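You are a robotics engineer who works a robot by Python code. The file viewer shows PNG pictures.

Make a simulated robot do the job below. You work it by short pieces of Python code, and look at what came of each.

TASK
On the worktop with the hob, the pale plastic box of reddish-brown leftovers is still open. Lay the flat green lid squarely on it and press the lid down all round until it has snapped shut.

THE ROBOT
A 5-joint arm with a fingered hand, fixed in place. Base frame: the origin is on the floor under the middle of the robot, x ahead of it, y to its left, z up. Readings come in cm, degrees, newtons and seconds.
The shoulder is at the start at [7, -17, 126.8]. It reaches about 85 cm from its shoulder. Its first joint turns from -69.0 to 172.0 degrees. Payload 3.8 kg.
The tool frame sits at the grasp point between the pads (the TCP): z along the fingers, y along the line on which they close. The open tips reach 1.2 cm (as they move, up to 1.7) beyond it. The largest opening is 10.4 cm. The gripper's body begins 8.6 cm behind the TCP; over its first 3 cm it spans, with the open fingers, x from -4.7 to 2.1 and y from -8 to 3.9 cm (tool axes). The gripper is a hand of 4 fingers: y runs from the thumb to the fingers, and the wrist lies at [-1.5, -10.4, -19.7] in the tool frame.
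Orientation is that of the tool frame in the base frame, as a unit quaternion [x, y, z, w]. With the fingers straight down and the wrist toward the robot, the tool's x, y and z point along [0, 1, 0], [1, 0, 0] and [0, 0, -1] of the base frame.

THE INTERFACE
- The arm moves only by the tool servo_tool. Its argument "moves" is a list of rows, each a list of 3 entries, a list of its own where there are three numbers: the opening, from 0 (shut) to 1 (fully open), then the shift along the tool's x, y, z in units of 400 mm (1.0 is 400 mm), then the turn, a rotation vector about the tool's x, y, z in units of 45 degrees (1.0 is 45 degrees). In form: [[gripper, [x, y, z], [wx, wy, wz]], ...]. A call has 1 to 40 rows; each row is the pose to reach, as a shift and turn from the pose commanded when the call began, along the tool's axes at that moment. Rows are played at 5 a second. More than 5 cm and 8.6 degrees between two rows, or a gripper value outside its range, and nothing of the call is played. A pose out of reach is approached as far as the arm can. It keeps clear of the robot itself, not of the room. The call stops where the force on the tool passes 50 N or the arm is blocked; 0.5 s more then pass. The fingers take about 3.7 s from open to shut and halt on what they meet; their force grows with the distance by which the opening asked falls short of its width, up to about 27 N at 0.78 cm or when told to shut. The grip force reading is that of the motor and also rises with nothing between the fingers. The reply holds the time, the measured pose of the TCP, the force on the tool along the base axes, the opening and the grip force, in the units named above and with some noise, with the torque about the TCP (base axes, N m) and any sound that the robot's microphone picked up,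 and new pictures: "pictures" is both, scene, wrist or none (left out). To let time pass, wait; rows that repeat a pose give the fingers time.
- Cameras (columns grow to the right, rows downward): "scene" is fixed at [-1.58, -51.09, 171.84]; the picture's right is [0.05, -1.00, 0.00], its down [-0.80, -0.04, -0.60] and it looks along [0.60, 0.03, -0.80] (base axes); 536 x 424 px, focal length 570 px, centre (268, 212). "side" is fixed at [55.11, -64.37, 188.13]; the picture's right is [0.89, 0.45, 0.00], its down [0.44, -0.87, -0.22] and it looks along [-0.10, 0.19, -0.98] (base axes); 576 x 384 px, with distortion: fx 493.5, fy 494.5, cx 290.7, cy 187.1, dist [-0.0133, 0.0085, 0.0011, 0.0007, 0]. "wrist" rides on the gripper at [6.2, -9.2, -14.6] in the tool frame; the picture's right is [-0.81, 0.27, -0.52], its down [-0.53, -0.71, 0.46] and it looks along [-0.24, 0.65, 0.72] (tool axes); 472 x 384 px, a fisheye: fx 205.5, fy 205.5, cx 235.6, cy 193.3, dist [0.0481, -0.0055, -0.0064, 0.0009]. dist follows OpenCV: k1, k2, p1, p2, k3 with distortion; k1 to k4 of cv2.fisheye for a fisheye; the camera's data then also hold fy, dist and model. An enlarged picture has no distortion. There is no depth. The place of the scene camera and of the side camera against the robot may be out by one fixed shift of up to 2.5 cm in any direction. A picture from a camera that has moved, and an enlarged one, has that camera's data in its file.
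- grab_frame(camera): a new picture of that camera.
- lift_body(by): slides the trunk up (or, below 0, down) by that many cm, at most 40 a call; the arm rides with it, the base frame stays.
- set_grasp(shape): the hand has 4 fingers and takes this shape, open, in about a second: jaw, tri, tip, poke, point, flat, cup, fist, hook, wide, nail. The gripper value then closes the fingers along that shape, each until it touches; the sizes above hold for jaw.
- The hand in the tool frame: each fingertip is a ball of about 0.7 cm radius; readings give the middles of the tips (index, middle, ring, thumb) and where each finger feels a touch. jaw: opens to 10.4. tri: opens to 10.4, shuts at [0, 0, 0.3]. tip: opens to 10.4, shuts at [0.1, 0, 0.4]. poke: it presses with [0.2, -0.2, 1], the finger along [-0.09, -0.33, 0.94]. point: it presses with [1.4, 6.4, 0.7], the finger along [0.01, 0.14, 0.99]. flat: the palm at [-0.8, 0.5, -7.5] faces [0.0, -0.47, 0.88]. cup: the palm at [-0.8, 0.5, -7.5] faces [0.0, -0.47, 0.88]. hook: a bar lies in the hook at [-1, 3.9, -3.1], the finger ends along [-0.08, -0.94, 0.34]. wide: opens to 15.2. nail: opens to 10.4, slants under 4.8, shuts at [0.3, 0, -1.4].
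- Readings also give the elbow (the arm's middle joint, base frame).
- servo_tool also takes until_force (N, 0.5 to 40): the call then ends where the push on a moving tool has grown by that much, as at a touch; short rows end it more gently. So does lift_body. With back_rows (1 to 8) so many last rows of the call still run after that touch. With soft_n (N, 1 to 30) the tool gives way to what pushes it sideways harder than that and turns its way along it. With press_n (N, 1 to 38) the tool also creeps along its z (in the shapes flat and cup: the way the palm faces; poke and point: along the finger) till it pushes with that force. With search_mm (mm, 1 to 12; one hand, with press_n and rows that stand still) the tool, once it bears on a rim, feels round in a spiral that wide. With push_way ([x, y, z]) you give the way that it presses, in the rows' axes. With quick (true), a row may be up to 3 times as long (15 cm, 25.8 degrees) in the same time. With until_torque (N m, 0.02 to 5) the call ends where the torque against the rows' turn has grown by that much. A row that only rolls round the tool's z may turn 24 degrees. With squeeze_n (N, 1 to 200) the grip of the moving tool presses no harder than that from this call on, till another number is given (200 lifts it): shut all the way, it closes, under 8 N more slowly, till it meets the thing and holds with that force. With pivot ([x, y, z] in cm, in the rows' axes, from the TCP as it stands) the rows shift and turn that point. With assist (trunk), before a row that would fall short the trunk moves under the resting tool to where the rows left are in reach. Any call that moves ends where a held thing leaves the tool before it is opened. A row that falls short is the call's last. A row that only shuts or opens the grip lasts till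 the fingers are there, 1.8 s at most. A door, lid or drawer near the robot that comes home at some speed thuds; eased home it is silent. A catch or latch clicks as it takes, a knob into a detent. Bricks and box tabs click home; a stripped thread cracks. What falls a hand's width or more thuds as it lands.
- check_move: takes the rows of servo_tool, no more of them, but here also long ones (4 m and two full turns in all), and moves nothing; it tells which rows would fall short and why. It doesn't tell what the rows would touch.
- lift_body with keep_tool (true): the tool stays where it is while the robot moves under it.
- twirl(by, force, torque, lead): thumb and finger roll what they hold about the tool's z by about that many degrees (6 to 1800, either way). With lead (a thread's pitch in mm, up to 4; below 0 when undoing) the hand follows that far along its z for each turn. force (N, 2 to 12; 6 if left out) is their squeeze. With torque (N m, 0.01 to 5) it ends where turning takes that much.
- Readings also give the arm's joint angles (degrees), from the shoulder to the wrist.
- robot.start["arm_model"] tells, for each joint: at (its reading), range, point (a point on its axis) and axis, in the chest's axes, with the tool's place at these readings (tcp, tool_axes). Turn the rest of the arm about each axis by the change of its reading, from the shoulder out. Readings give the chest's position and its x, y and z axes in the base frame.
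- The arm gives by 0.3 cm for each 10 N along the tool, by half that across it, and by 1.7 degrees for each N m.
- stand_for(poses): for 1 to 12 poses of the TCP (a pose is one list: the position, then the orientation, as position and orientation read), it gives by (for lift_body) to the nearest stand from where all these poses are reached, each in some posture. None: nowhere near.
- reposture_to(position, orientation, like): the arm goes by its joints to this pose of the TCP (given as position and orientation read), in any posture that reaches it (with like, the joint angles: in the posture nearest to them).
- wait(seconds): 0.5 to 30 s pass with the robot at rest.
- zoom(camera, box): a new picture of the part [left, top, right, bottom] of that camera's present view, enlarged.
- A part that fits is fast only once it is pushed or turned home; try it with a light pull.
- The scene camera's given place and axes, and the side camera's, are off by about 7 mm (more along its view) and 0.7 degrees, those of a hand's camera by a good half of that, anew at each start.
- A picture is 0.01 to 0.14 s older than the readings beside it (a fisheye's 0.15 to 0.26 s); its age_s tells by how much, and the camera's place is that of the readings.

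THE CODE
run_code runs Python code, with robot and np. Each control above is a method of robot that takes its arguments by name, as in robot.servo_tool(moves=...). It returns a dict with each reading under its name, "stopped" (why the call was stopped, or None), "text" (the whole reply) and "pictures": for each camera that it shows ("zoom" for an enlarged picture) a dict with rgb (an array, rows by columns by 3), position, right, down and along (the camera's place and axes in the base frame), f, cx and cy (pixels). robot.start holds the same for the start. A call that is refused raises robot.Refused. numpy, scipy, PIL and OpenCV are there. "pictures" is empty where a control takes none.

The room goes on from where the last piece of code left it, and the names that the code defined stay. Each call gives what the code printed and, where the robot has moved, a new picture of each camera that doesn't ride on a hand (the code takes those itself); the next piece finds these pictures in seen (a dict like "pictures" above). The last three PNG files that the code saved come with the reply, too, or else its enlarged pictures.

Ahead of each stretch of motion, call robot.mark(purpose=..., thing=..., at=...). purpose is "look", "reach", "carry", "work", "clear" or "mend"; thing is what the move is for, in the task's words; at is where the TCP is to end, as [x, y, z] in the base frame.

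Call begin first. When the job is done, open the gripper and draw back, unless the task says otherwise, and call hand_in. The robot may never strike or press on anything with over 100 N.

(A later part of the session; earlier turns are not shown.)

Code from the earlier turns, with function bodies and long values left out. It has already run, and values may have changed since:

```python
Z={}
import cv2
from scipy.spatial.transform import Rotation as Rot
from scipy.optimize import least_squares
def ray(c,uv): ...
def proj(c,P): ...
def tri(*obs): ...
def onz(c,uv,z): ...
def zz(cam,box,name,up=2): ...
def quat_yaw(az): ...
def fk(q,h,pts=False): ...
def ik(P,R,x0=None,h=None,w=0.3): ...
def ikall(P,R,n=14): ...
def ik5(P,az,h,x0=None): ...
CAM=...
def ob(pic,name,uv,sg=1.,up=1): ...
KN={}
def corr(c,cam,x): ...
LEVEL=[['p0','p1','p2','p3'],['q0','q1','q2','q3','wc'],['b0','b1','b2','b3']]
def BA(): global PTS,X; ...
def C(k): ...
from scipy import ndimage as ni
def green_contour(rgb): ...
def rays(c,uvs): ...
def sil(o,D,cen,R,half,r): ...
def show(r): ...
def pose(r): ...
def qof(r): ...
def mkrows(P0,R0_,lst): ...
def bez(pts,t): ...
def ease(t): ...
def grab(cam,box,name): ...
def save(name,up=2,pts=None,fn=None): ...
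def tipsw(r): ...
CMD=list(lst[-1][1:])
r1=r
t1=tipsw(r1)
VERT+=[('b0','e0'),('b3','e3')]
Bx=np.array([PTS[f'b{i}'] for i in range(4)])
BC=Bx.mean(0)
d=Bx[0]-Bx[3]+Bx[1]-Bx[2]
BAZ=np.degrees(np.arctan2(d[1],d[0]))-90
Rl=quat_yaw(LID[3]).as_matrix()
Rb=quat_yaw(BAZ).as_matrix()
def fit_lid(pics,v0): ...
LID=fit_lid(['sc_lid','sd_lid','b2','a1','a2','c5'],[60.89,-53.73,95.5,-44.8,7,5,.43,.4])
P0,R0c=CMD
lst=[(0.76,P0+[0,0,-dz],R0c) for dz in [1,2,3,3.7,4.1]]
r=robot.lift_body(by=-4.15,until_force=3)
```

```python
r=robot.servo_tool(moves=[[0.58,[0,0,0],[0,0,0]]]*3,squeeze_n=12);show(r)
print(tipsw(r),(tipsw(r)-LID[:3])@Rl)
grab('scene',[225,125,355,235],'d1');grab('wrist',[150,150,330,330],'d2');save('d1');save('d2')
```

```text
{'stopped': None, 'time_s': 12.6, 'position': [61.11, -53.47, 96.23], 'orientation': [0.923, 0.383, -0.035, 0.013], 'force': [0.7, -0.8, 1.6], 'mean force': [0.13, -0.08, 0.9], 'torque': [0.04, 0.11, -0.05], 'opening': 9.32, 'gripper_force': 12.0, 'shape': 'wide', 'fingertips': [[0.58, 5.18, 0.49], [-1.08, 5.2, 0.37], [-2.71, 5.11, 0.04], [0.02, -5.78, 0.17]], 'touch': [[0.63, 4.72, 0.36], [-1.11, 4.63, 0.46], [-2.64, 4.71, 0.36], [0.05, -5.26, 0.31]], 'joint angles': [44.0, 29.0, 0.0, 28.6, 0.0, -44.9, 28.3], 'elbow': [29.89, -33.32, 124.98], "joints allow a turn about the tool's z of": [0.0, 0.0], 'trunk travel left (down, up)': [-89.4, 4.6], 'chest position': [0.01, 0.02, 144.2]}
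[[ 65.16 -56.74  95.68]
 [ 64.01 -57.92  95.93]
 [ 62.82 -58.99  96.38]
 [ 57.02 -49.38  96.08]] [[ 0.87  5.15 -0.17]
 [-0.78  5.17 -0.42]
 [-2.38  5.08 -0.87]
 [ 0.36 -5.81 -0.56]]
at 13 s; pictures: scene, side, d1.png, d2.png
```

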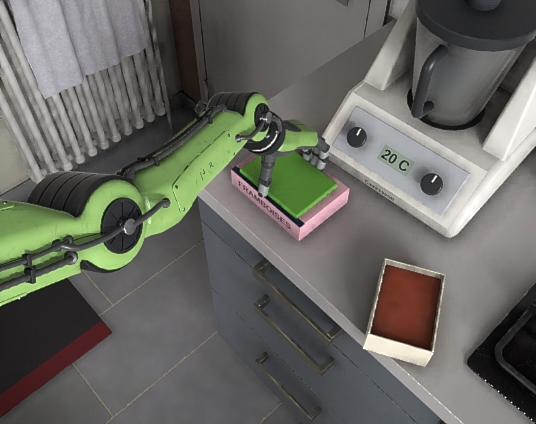

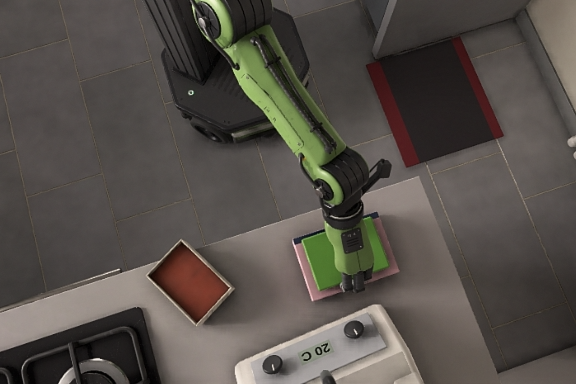

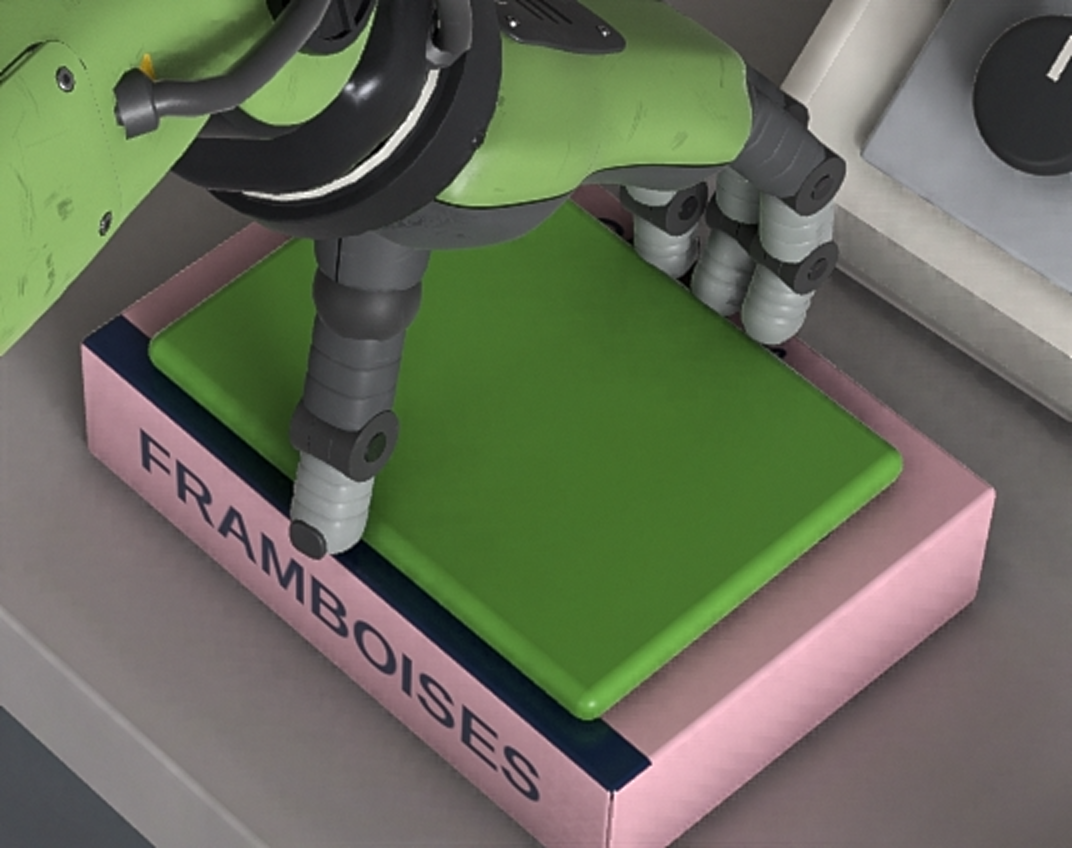

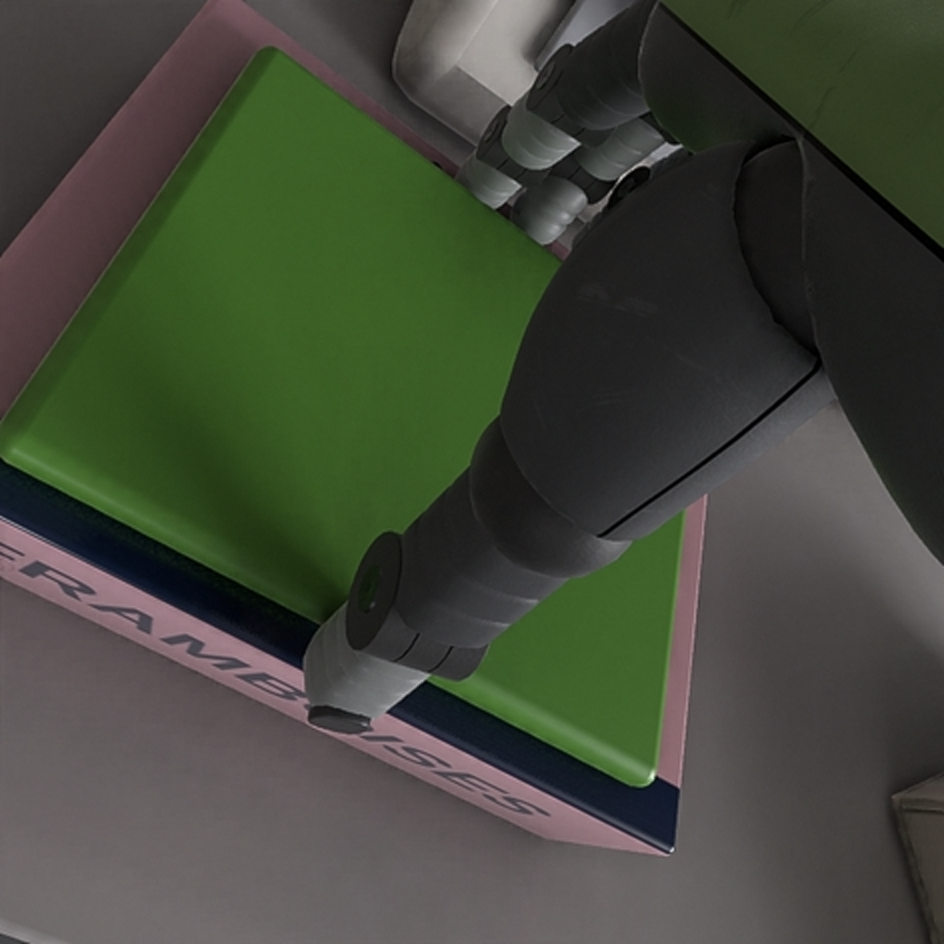

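```python
robot.mark(purpose='carry',thing='flat green lid',at=[37.5,-71.3,96.8])
r=robot.lift_body(by=4.2);show(r);r2=r
grab('scene',[220,105,365,235],'e1');grab('side',[285,200,410,320],'e2');grab('wrist',[110,150,310,340],'e3');save('e1');save('e2');save('e3')
```

```text
{'stopped': None, 'time_s': 13.8, 'position': [60.97, -53.47, 100.2], 'orientation': [0.923, 0.383, -0.035, 0.013], 'force': [0.6, 0.0, -0.1], 'torque': [-0.01, -0.01, 0.01], 'opening': 9.26, 'gripper_force': 12.3, 'shape': 'wide', 'fingertips': [[0.58, 5.18, 0.49], [-1.08, 5.2, 0.37], [-2.63, 4.98, 0.1], [0.02, -5.78, 0.17]], 'touch': [[0.54, 4.64, 0.17], [-1.15, 4.69, 0.39], [-2.76, 4.77, 0.48], [0.05, -5.31, 0.46]], 'joint angles': [43.4, 29.0, 0.0, 29.8, 0.0, -45.5, 28.5], 'elbow': [29.3, -32.95, 128.74], 'trunk travel left (down, up)': [-93.6, 0.4], 'chest position': [0.05, -0.09, 148.19]}
at 14 s; pictures: scene, side, e1.png, e2.png, e3.png
```

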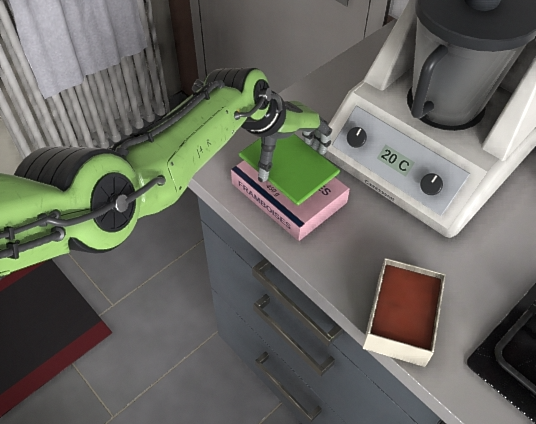

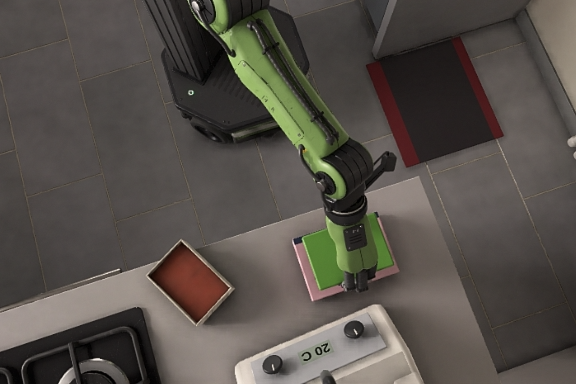

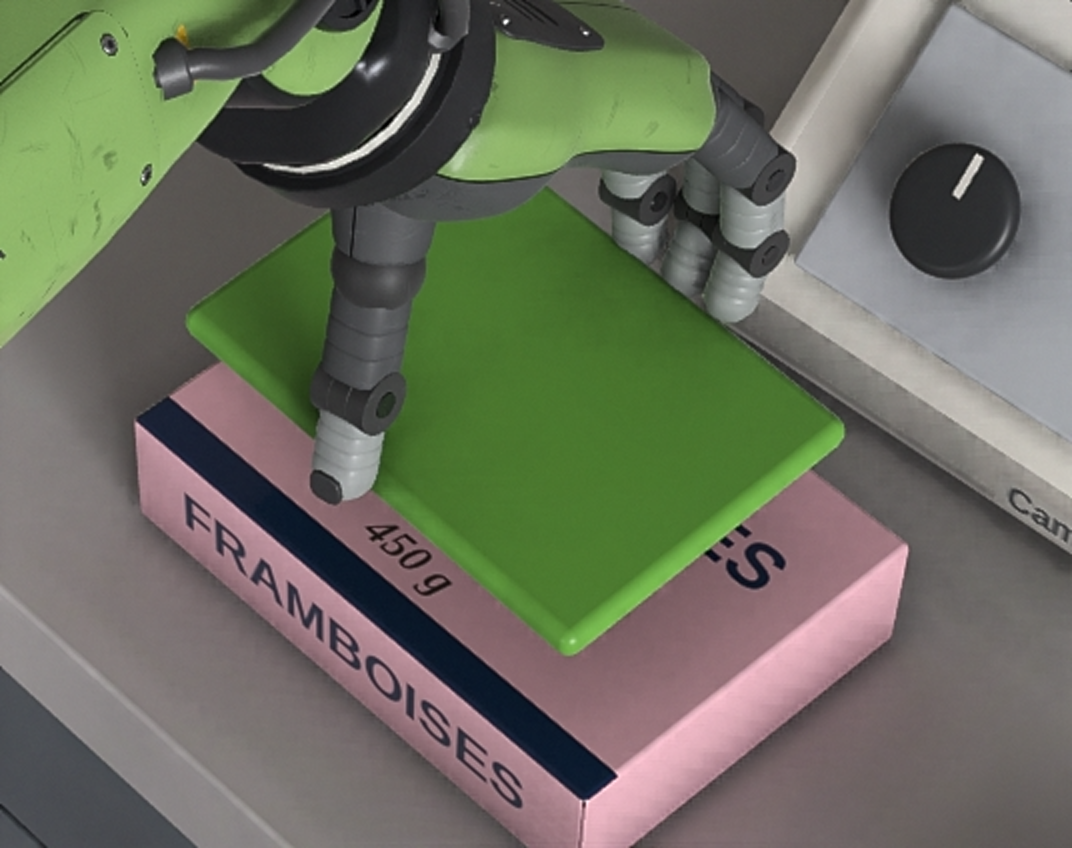

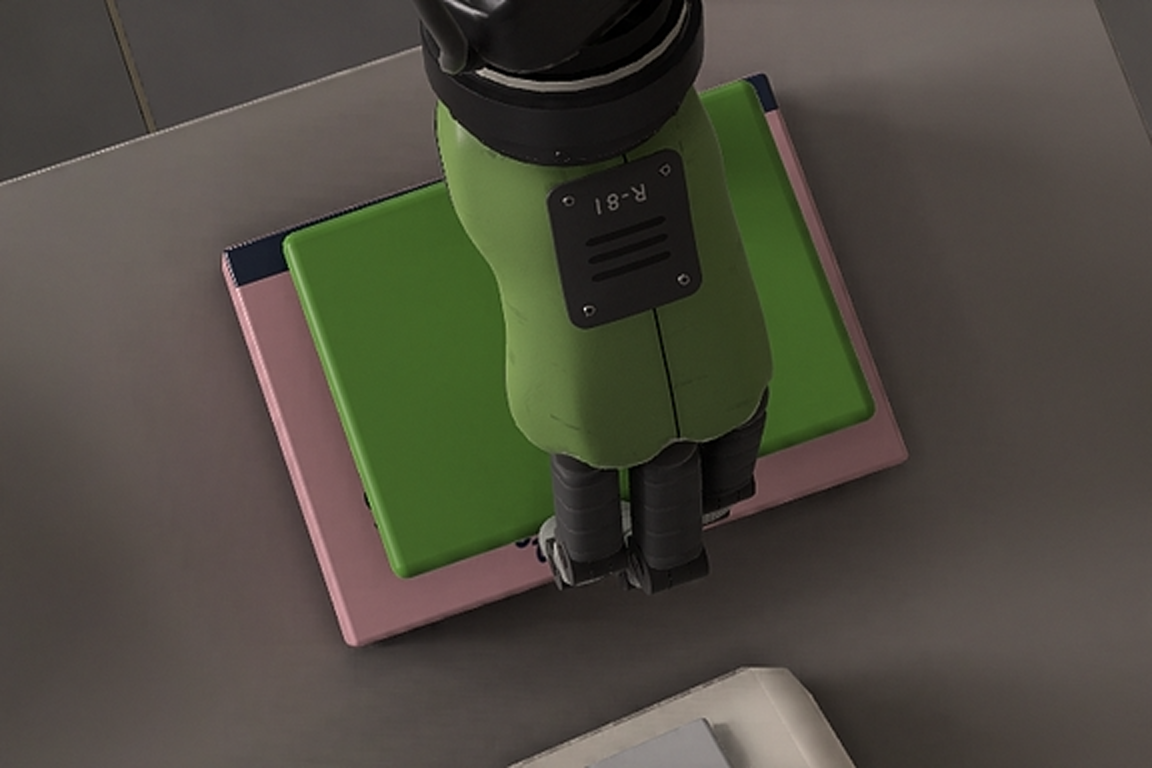

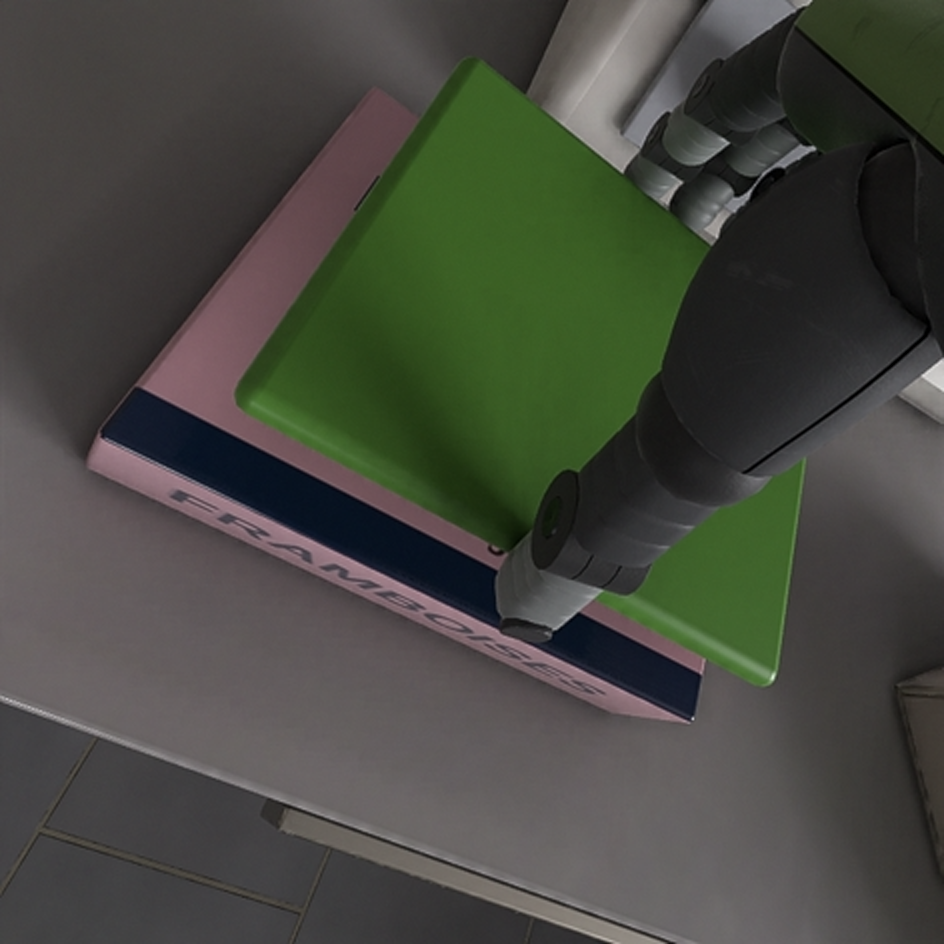

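```python
def green_pts(rgb,step=20):
    a=ni.gaussian_filter(rgb.astype(float),(0.6,0.6,0))
    g=a[...,1]-(a[...,0]+a[...,2])/2
    lidm=ni.binary_opening((g>18)&(a[...,0]<0.72*a[...,1]),iterations=2)
    th=np.median(g[lidm])*0.42
    G=cv2.resize(g,None,fx=4,fy=4,interpolation=cv2.INTER_CUBIC)
    cs,_=cv2.findContours((G>th).astype(np.uint8),cv2.RETR_EXTERNAL,cv2.CHAIN_APPROX_NONE)
    c=(np.concatenate([c[:,0,:] for c in cs if len(c)>200])+.5)/4
    H,W=g.shape;c=c[(c[:,0]>4)&(c[:,1]>4)&(c[:,0]<W-4)&(c[:,1]<H-4)]
    near=ni.binary_dilation(lidm,iterations=4)
    return c[near[c[:,1].astype(int),c[:,0].astype(int)]][::step]
HALF=np.array([7,5,.4])
def fit6(pics,c0,Rg,fixrot=False,fixz=False,verbose=True):
    RS=[rays(C(k),green_pts(Z[k]['rgb'])) for k in pics]
    def f(v,RS):
        R=Rg@Rot.from_rotvec(np.radians(v[3:])).as_matrix()
        return np.concatenate([sil(o,D,c0+v[:3],R,HALF,.35) for o,D in RS]+[v[3:5]*(1 if fixrot else 0),v[2:3]*(10 if fixz else 0)])
    v=np.zeros(6)+1e-3
    for th,fs in[(1.,.15),(.3,.05),(.12,.03)]:
        R=Rg@Rot.from_rotvec(np.radians(v[3:])).as_matrix()
        S=[(o,D[np.abs(sil(o,D,c0+v[:3],R,HALF,.35))<th]) for o,D in RS]
        o=least_squares(f,v,args=(S,),loss='cauchy',f_scale=fs,diff_step=None,x_scale=[1,1,1,8,8,8],jac=lambda v,S:np.stack([(f(v+e,S)-f(v-e,S))/2e-3 for e in np.eye(6)*1e-3],1));v=o.x
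    R=Rg@Rot.from_rotvec(np.radians(v[3:])).as_matrix()
    if verbose:print(pics,'centre',c0+v[:3],'rot',v[3:],'res',np.median(np.abs(o.fun)).round(3),[len(D) for _,D in S])
    return c0+v[:3],R
P2,R2=pose(r2)
for pics in(['e3'],['e1','e2'],['e1','e2','e3']):
    c,R=fit6(pics,np.array([60.7,-53.5,99.7]),Rl)
    cT=R2.T@(c-P2);RT=R2.T@R;print('  in tool',cT,np.degrees(Rot.from_matrix(RT).as_rotvec()))
```

```text
['e3'] centre [ 60.67 -53.48  99.61] rot [-0.93  3.12 -0.3 ] res 0.006 [125]
  in tool [-0.17 -0.21  0.6 ] [-1.1   7.4  -0.38]
['e1', 'e2'] centre [ 60.57 -53.47  99.49] rot [-0.87  2.96 -0.5 ] res 0.013 [113, 81]
  in tool [-0.23 -0.28  0.73] [-1.05  7.24 -0.58]
['e1', 'e2', 'e3'] centre [ 60.6  -53.47  99.47] rot [-0.8   2.63 -0.32] res 0.026 [113, 81, 108]
  in tool [-0.21 -0.26  0.74] [-0.97  6.9  -0.4 ]
at 14 s; pictures: none, as the robot has not moved
```

```python
cT=np.array([-0.23,-0.28,0.70]);RT=Rot.from_rotvec(np.radians([-1.07,7.3,-0.5])).as_matrix()
Rp=Rb@RT.T;Pp=BC+[0,0,0.42]-Rp@cT
x,ep,er=ik(Pp,Rp,np.array([33,47,28,-70,73,143.]));print(Pp,x,ep,er)
q,h=qof(r);h=148.35
Ph=Pp+[0,0,h-x[5]];print(Ph)
Pc_=CMD[0]+[0,0,0.05];Rc_=CMD[1]
qa=ik(Pc_,Rc_,np.r_[q,h],h)[0][:5]
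lst=[];N=14;qq=qa
from scipy.spatial.transform import Slerp
sl=Slerp([0,1],Rot.from_matrix([Rc_,Rp]))
for i in range(1,N+1):
    t=i/N;t=.25*t+.75*t*t*(3-2*t)
    P=Pc_+(Ph-Pc_)*t+[0,0,0.8*np.sin(np.pi*t)]
    xx,ep,er=ik(P,sl(t).as_matrix(),np.r_[qq,h],h,w=.05);qq=xx[:5]
    lst.append((0.58,*fk(qq,h)));print(P,qq,ep,er)
rows=mkrows(Pc_,Rc_,lst)
ck=robot.check_move(moves=rows)['text'];print(ck)
if ck.startswith('every'):
    r=robot.servo_tool(moves=rows);show(r);CMD=list(lst[-1][1:]);r3=r
    grab('scene',[335,230,485,375],'f1');grab('side',[125,220,250,335],'f2');grab('wrist',[110,150,310,340],'f3');save('f1');save('f2');save('f3')
```

```text
[ 37.68 -71.54  96.98] [ 37.1   47.97  25.53 -69.37  71.4  141.83] [-0.  0. -0.] [0. 0. 0.]
[ 37.68 -71.54 103.5 ]
[ 60.27 -53.87 100.42] [ 42.57  29.52  31.13 -47.07  30.2 ] [ 0. -0. -0.] [0.26 0.37 0.01]
[ 59.14 -54.75 100.69] [ 40.52  30.59  34.65 -50.14  33.18] [ 0. -0. -0.] [0.37 0.41 0.03]
[ 57.63 -55.93 101.06] [ 38.3   32.02  38.24 -53.7   36.96] [ 0. -0. -0.] [0.47 0.46 0.05]
[ 55.82 -57.35 101.48] [ 35.61  33.78  42.14 -57.35  41.69] [ 0. -0. -0.] [0.29 0.14 0.06]
[ 53.78 -58.95 101.91] [ 33.46  35.69  44.85 -60.95  46.55] [ 0. -0. -0.] [0.09 0.04 0.02]
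[ 51.58 -60.66 102.32] [ 31.83  37.65  46.35 -64.33  51.36] [ 0.  0. -0.] [-0.16  0.11 -0.08]
[ 49.31 -62.44 102.67] [ 30.83  39.55  46.5  -67.32  55.87] [ 0. -0. -0.] [-0.41  0.35 -0.23]
[ 47.04 -64.22 102.95] [ 30.37  41.34  45.48 -69.69  60.01] [ 0. -0. -0.] [-0.68  0.63 -0.37]
[ 44.84 -65.94 103.16] [ 30.34  42.97  43.54 -71.33  63.71] [ 0. -0. -0.] [-0.98  0.83 -0.43]
[ 42.8  -67.53 103.29] [ 30.61  44.43  41.   -72.2   66.94] [ 0.  0. -0.] [-1.32  0.88 -0.38]
[ 40.98 -68.95 103.38] [ 31.2   45.67  38.05 -72.39  69.58] [ 0.    0.01 -0.  ] [-1.62  0.79 -0.24]
[ 39.48 -70.13 103.44] [ 32.35  46.69  34.56 -71.98  71.35] [0. 0. 0.] [-1.64  0.62 -0.08]
[ 38.35 -71.02 103.48] [ 33.71  47.45  31.19 -71.19  72.37] [-0.    0.01  0.  ] [-1.47  0.35  0.07]
[ 37.68 -71.54 103.5 ] [ 34.62  47.93  29.01 -70.53  72.92] [-0.    0.01  0.  ] [-1.38  0.09  0.2 ]
every row is in reach
fingertips at the last pose, as now bent (base frame): [[36.9, -76.7, 103.1], [35.2, -76.3, 103.3], [33.8, -75.7, 103.8], [39.3, -66.0, 103.3]]
{'stopped': 'stopped in row 11: the held thing left the tool; the commanded pose is now the measured one', 'time_s': 16.3, 'position': [41.41, -68.83, 103.42], 'orientation': [0.996, -0.061, -0.064, -0.001], 'force': [-0.5, 0.1, 0.6], 'torque': [-0.04, -0.01, 0.01], 'opening': 8.73, 'gripper_force': 0.0, 'shape': 'wide', 'fingertips': [[0.58, 5.18, 0.49], [-1.08, 5.18, 0.39], [-2.66, 5.06, 0.17], [-0.06, -5.08, 0.32]], 'joint angles': [31.5, 45.5, 0.0, 38.2, 0.0, -72.3, 68.9], 'elbow': [22.12, -41.11, 129.37], "joints allow a turn about the tool's z of": [0.0, 0.0], 'trunk travel left (down, up)': [-93.5, 0.5], 'chest position': [-0.04, -0.11, 148.17], 'stopped in row 11': 'the held thing left the tool; the commanded pose is now the measured one'}
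at 17 s; pictures: scene, side, f1.png, f2.png, f3.png
```

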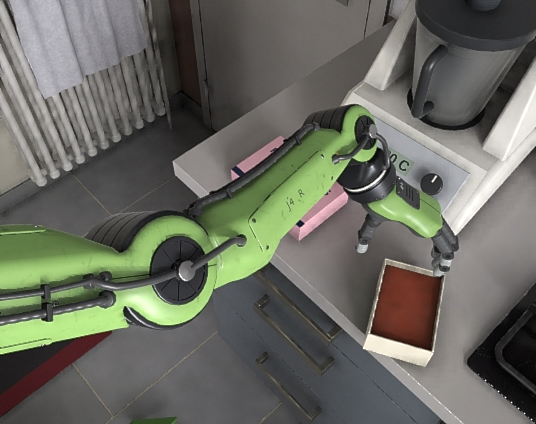

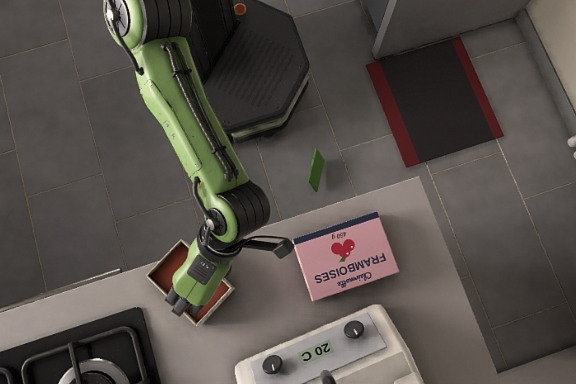

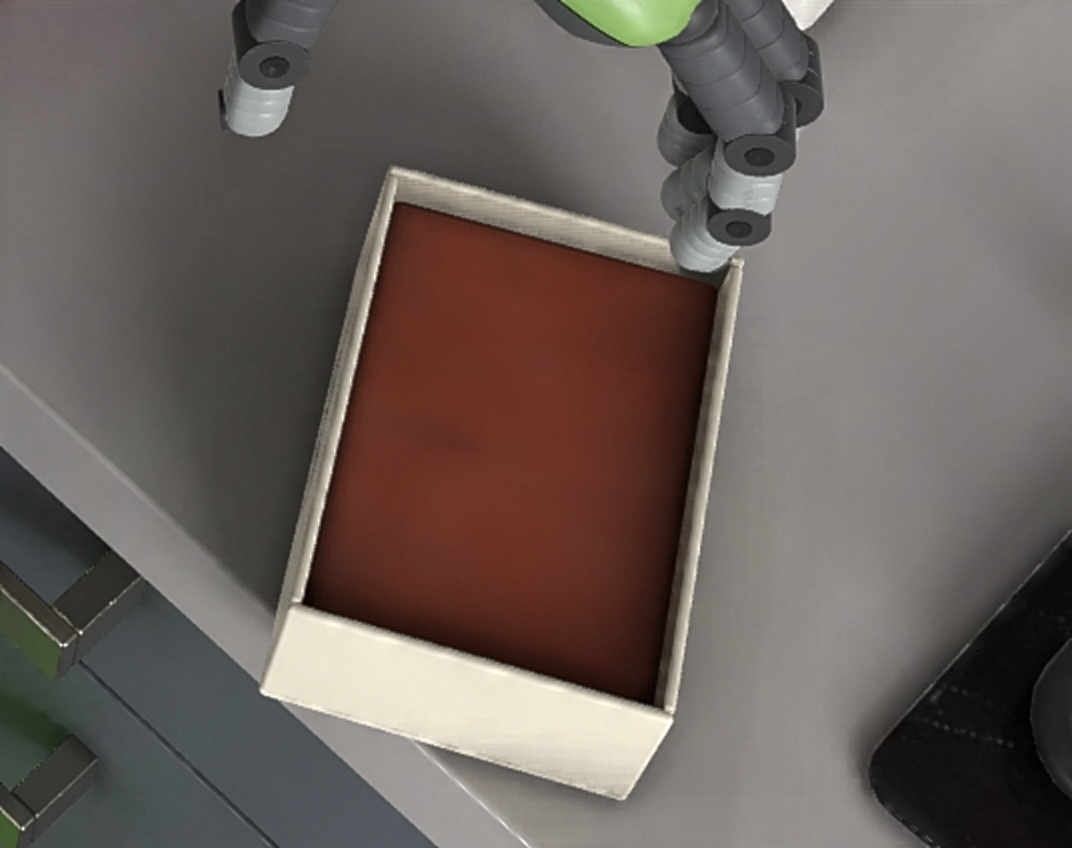

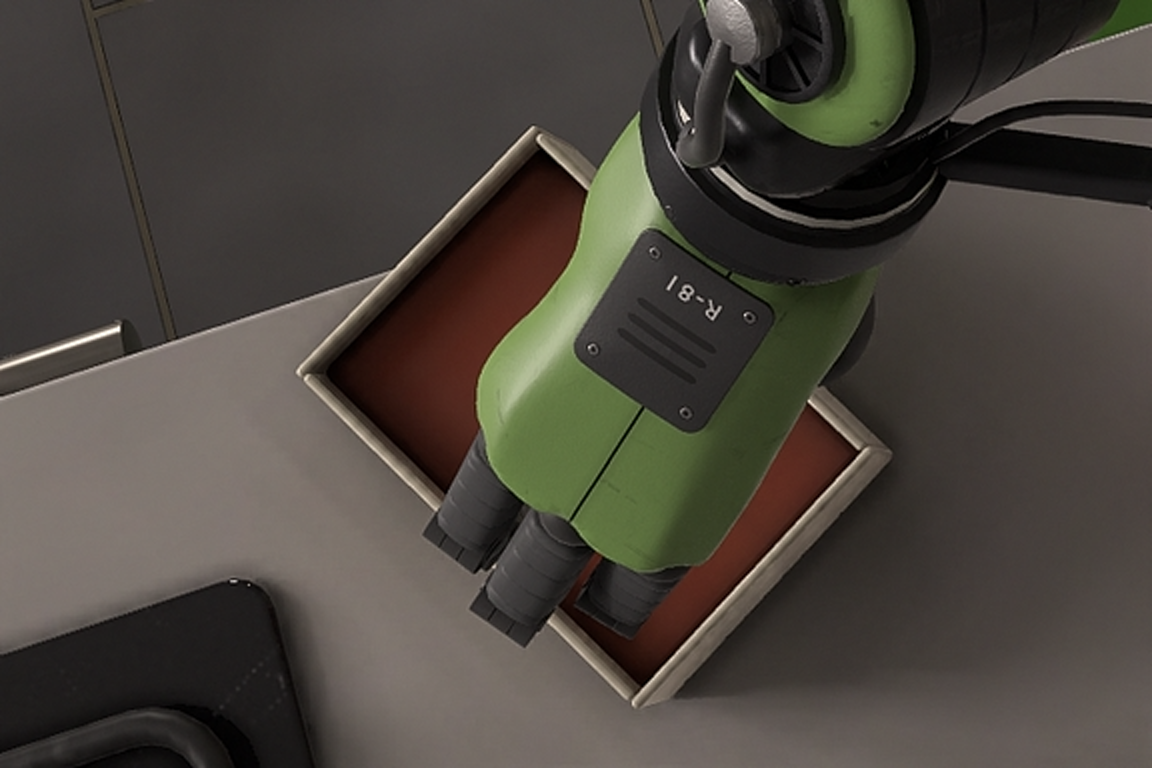

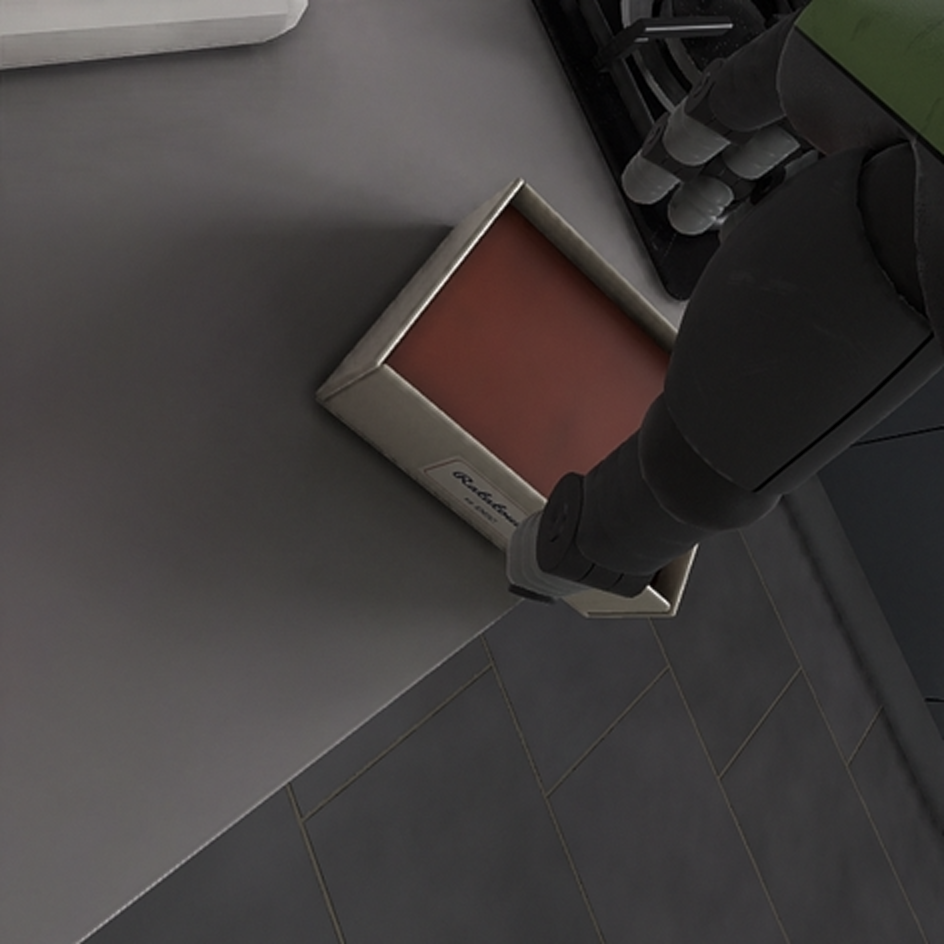

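```python
robot.mark(purpose='mend',thing='flat green lid',at=list(map(float,r['position'])))
r=robot.wait(seconds=0.5);show(r)
for cam,k in[('side','g1'),('scene','g2'),('wrist','g3')]:
    Z[k]=robot.grab_frame(camera=cam)['pictures'][cam];CAM[k]=cam;save(k)
```

```text
{'stopped': None, 'time_s': 17.4, 'position': [41.45, -68.82, 103.41], 'orientation': [0.996, -0.06, -0.063, -0.002], 'force': [0.2, 0.7, -0.4], 'mean force': [0.04, -0.06, 0.08], 'torque': [0.01, 0.0, -0.01], 'opening': 8.7, 'gripper_force': 0.2, 'shape': 'wide', 'fingertips': [[0.58, 5.18, 0.49], [-1.08, 5.18, 0.39], [-2.66, 5.06, 0.17], [0.02, -5.22, 0.29]], 'joint angles': [31.7, 45.5, 0.0, 38.0, 0.0, -72.2, 68.9], 'elbow': [22.19, -41.0, 129.57], 'trunk travel left (down, up)': [-93.5, 0.5], 'chest position': [-0.0, -0.08, 148.17]}
at 17 s; pictures: scene, side, g1.png, g2.png, g3.png
```

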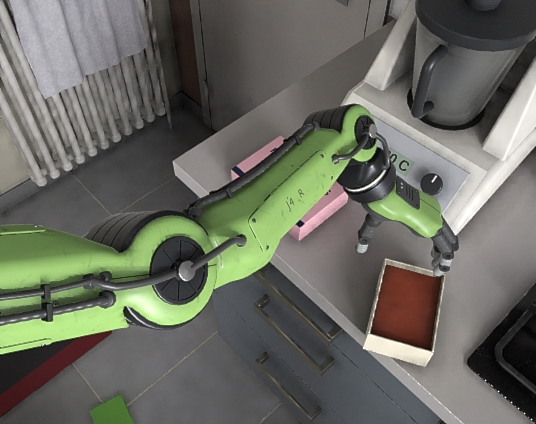

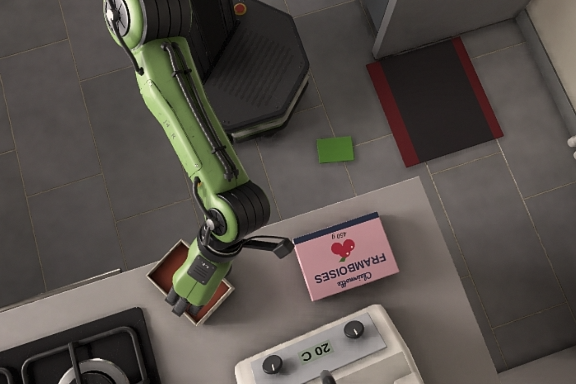

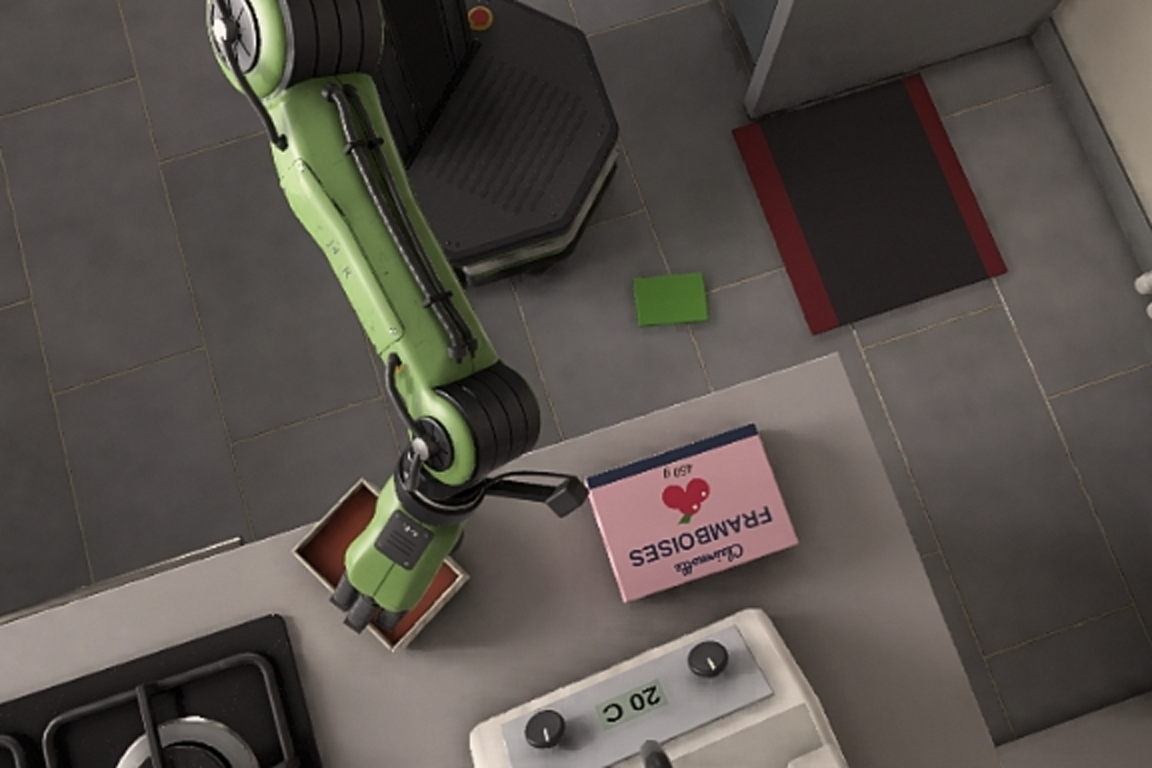

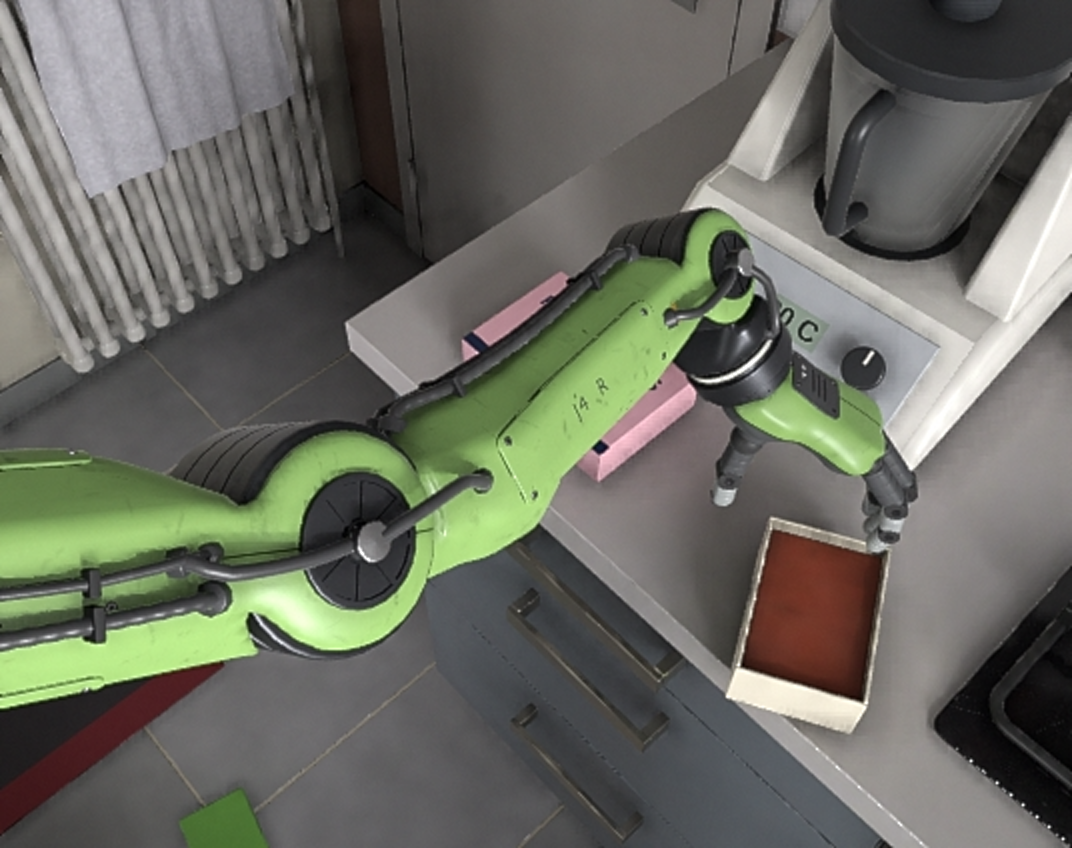

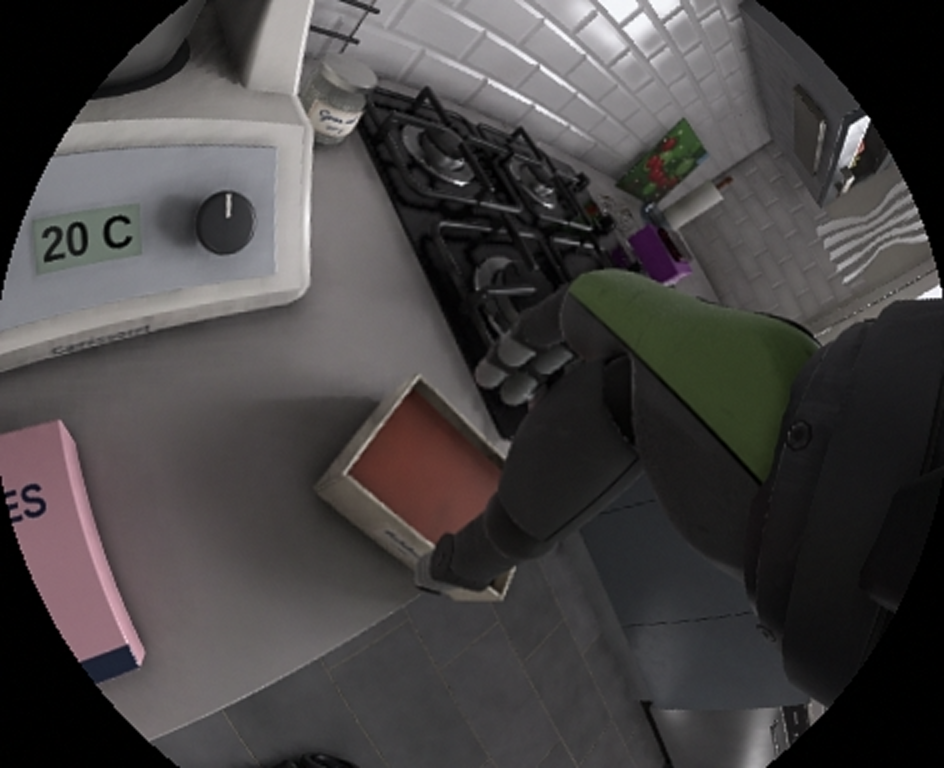

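```python
grab('side',[288,118,384,182],'h1');grab('scene',[70,354,158,424],'h2');save('h1');save('h2')
cs=np.array([onz(C('g1'),np.array(u)/2,.5) for u in[(633,278),(704,271),(709,320),(637,328)]]);print(cs)
d=cs[1]-cs[0]+cs[2]-cs[3];az=np.degrees(np.arctan2(d[1],d[0]))-90;print(az)
FL,RF=fit6(['h1','h2'],cs.mean(0),quat_yaw(az).as_matrix(),fixrot=True)
FAZ=np.degrees(np.arctan2(RF[1,1],RF[0,1]));print(FL,FAZ)
for az in [FAZ,FAZ+90]:
    print(az)
    for h in [54.8,56,58,60,62,64,66]:
        q,e,rv,ps=ik5(np.r_[FL[:2],1.1],az,h)
        print(h,q,round(e,2),rv,'elbow',ps[2],'wrist',ps[3])
    for o in ikall(np.r_[FL[:2],1.1],quat_yaw(az).as_matrix())[:3]: print('   ',*o)
for az in [FAZ+180,FAZ+270]:
    print(az)
    for o in ikall(np.r_[FL[:2],1.1],quat_yaw(az).as_matrix())[:3]: print('   ',*o)
```

```text
[[ 36.75  -5.57   0.5 ]
 [ 48.69   2.19   0.5 ]
 [ 53.92  -6.5    0.5 ]
 [ 42.02 -14.42   0.5 ]]
-56.66719704589139
['h1', 'h2'] centre [45.43 -6.36  1.28] rot [-1.37  0.01  0.74] res 0.015 [129, 90]
[45.43 -6.36  1.28] -57.40365437485723
-57.40365437485723
54.8 [-8.54 -8.34 54.53 44.59 82.  ] 1.09 [ 2.36 90.52 -2.49] elbow [  4.88 -12.05  21.15] wrist [23.24 -9.31 -0.48]
56 [-6.9  -7.91 50.4  46.28 81.86] 1.23 [ 2.68 89.59 -2.78] elbow [  5.85 -12.3   22.27] wrist [23.23 -9.5  -0.13]
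58 [-4.02 -7.27 43.37 48.75 81.38] 1.46 [ 3.22 87.62 -3.26] elbow [  7.54 -12.68  24.21] wrist [23.23 -9.81  0.59]
60 [-1.1  -6.7  36.47 50.48 80.5 ] 1.71 [ 3.81 84.98 -3.72] elbow [  9.26 -13.01  26.24] wrist [ 23.25 -10.14   1.58]
62 [ 1.64 -6.22 30.26 51.02 79.18] 1.99 [ 4.48 81.56 -4.17] elbow [ 10.87 -13.3   28.36] wrist [ 23.32 -10.48   2.88]
64 [ 4.01 -5.81 25.18 50.17 77.47] 2.31 [ 5.26 77.46 -4.62] elbow [ 12.26 -13.54  30.52] wrist [ 23.49 -10.81   4.48]
66 [ 6.   -5.45 21.31 48.03 75.51] 2.69 [ 6.19 72.87 -5.07] elbow [ 13.42 -13.75  32.71] wrist [ 23.78 -11.14   6.29]
    [29.34 -3.31  2.   -9.64 52.25 75.5 ] [ 0.02 -2.06  0.  ] [31.49  0.27 12.13]
    [ -66.    147.    125.91  -28.7  -157.15   54.77] [ -6.14 -16.11  14.25] [33.76  3.    7.74]
    [  56.64  -19.34    2.   -106.64 -172.     54.77] [-2.31  7.4   4.53] [  -8.87    9.75 -110.94]
32.59634562514277
54.8 [ -5.84 -13.56  99.84 -56.97 -42.92] 0.0 [  0.   -13.09   0.  ] elbow [ 6.53 -9.01 21.67] wrist [35.01 -9.46 20.64]
56 [ -5.84 -13.25  97.4  -54.32 -42.94] 0.0 [  0.   -13.47   0.  ] elbow [ 6.53 -9.19 22.83] wrist [34.94 -9.35 20.62]
58 [ -5.63 -12.73  93.11 -49.91 -42.91] 0.0 [  0.   -14.07   0.  ] elbow [ 6.64 -9.49 24.76] wrist [34.83 -9.18 20.59]
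60 [ -5.16 -12.19  88.52 -45.48 -42.8 ] 0.0 [  0.   -14.62  -0.  ] elbow [ 6.91 -9.8  26.69] wrist [34.73 -9.02 20.56]
62 [ -4.4  -11.65  83.58 -41.02 -42.61] 0.0 [  0.   -15.12  -0.  ] elbow [  7.34 -10.12  28.63] wrist [34.63 -8.88 20.52]
64 [ -3.35 -11.11  78.24 -36.47 -42.36] 0.0 [  0.   -15.56  -0.  ] elbow [  7.96 -10.43  30.58] wrist [34.55 -8.75 20.5 ]
66 [ -1.96 -10.58  72.4  -31.79 -42.05] 0.0 [  0.   -15.94  -0.  ] elbow [  8.76 -10.74  32.55] wrist [34.48 -8.64 20.47]
    [ -1.91 -13.02  98.18 -65.43 -34.92  54.77] [-0.04  0.66  0.15] [-7.15  0.7  -3.63]
    [ -66.    147.    124.8   -26.74 -172.     54.77] [ -6.83 -16.51  13.83] [ 16.46  27.07 -66.32]
    [170.   147.   144.   115.   172.    54.77] [-40.05 -16.41  43.03] [-18.62 -59.25  -5.05]
122.59634562514276
    [  21.03  -13.94   70.44 -106.33 -118.49   54.77] [-0.79  1.18  0.34] [-18.77  -5.67   4.52]
    [-65.58 147.   117.65  12.2   16.63  54.77] [-10.92 -18.96  13.22] [ -7.56 -15.     9.94]
    [ 170.    147.    144.   -115.     -8.48   54.77] [-72.34 -29.85  31.37] [-23.39  17.75  67.82]
212.59634562514276
    [ 52.49  -9.67   2.   -92.15 163.52  57.52] [0.46 0.07 0.  ] [ 14.95   5.04 -11.58]
    [  54.86  -13.08    2.    -98.1  -172.     54.77] [0.05 1.79 0.54] [  0.84   4.6  -27.82]
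    [-66.   147.   119.83   4.67 -62.21  54.77] [ -7.92 -15.33  13.81] [ 37.45 -25.44  -5.43]
at 17 s; pictures: h1.png, h2.png
```

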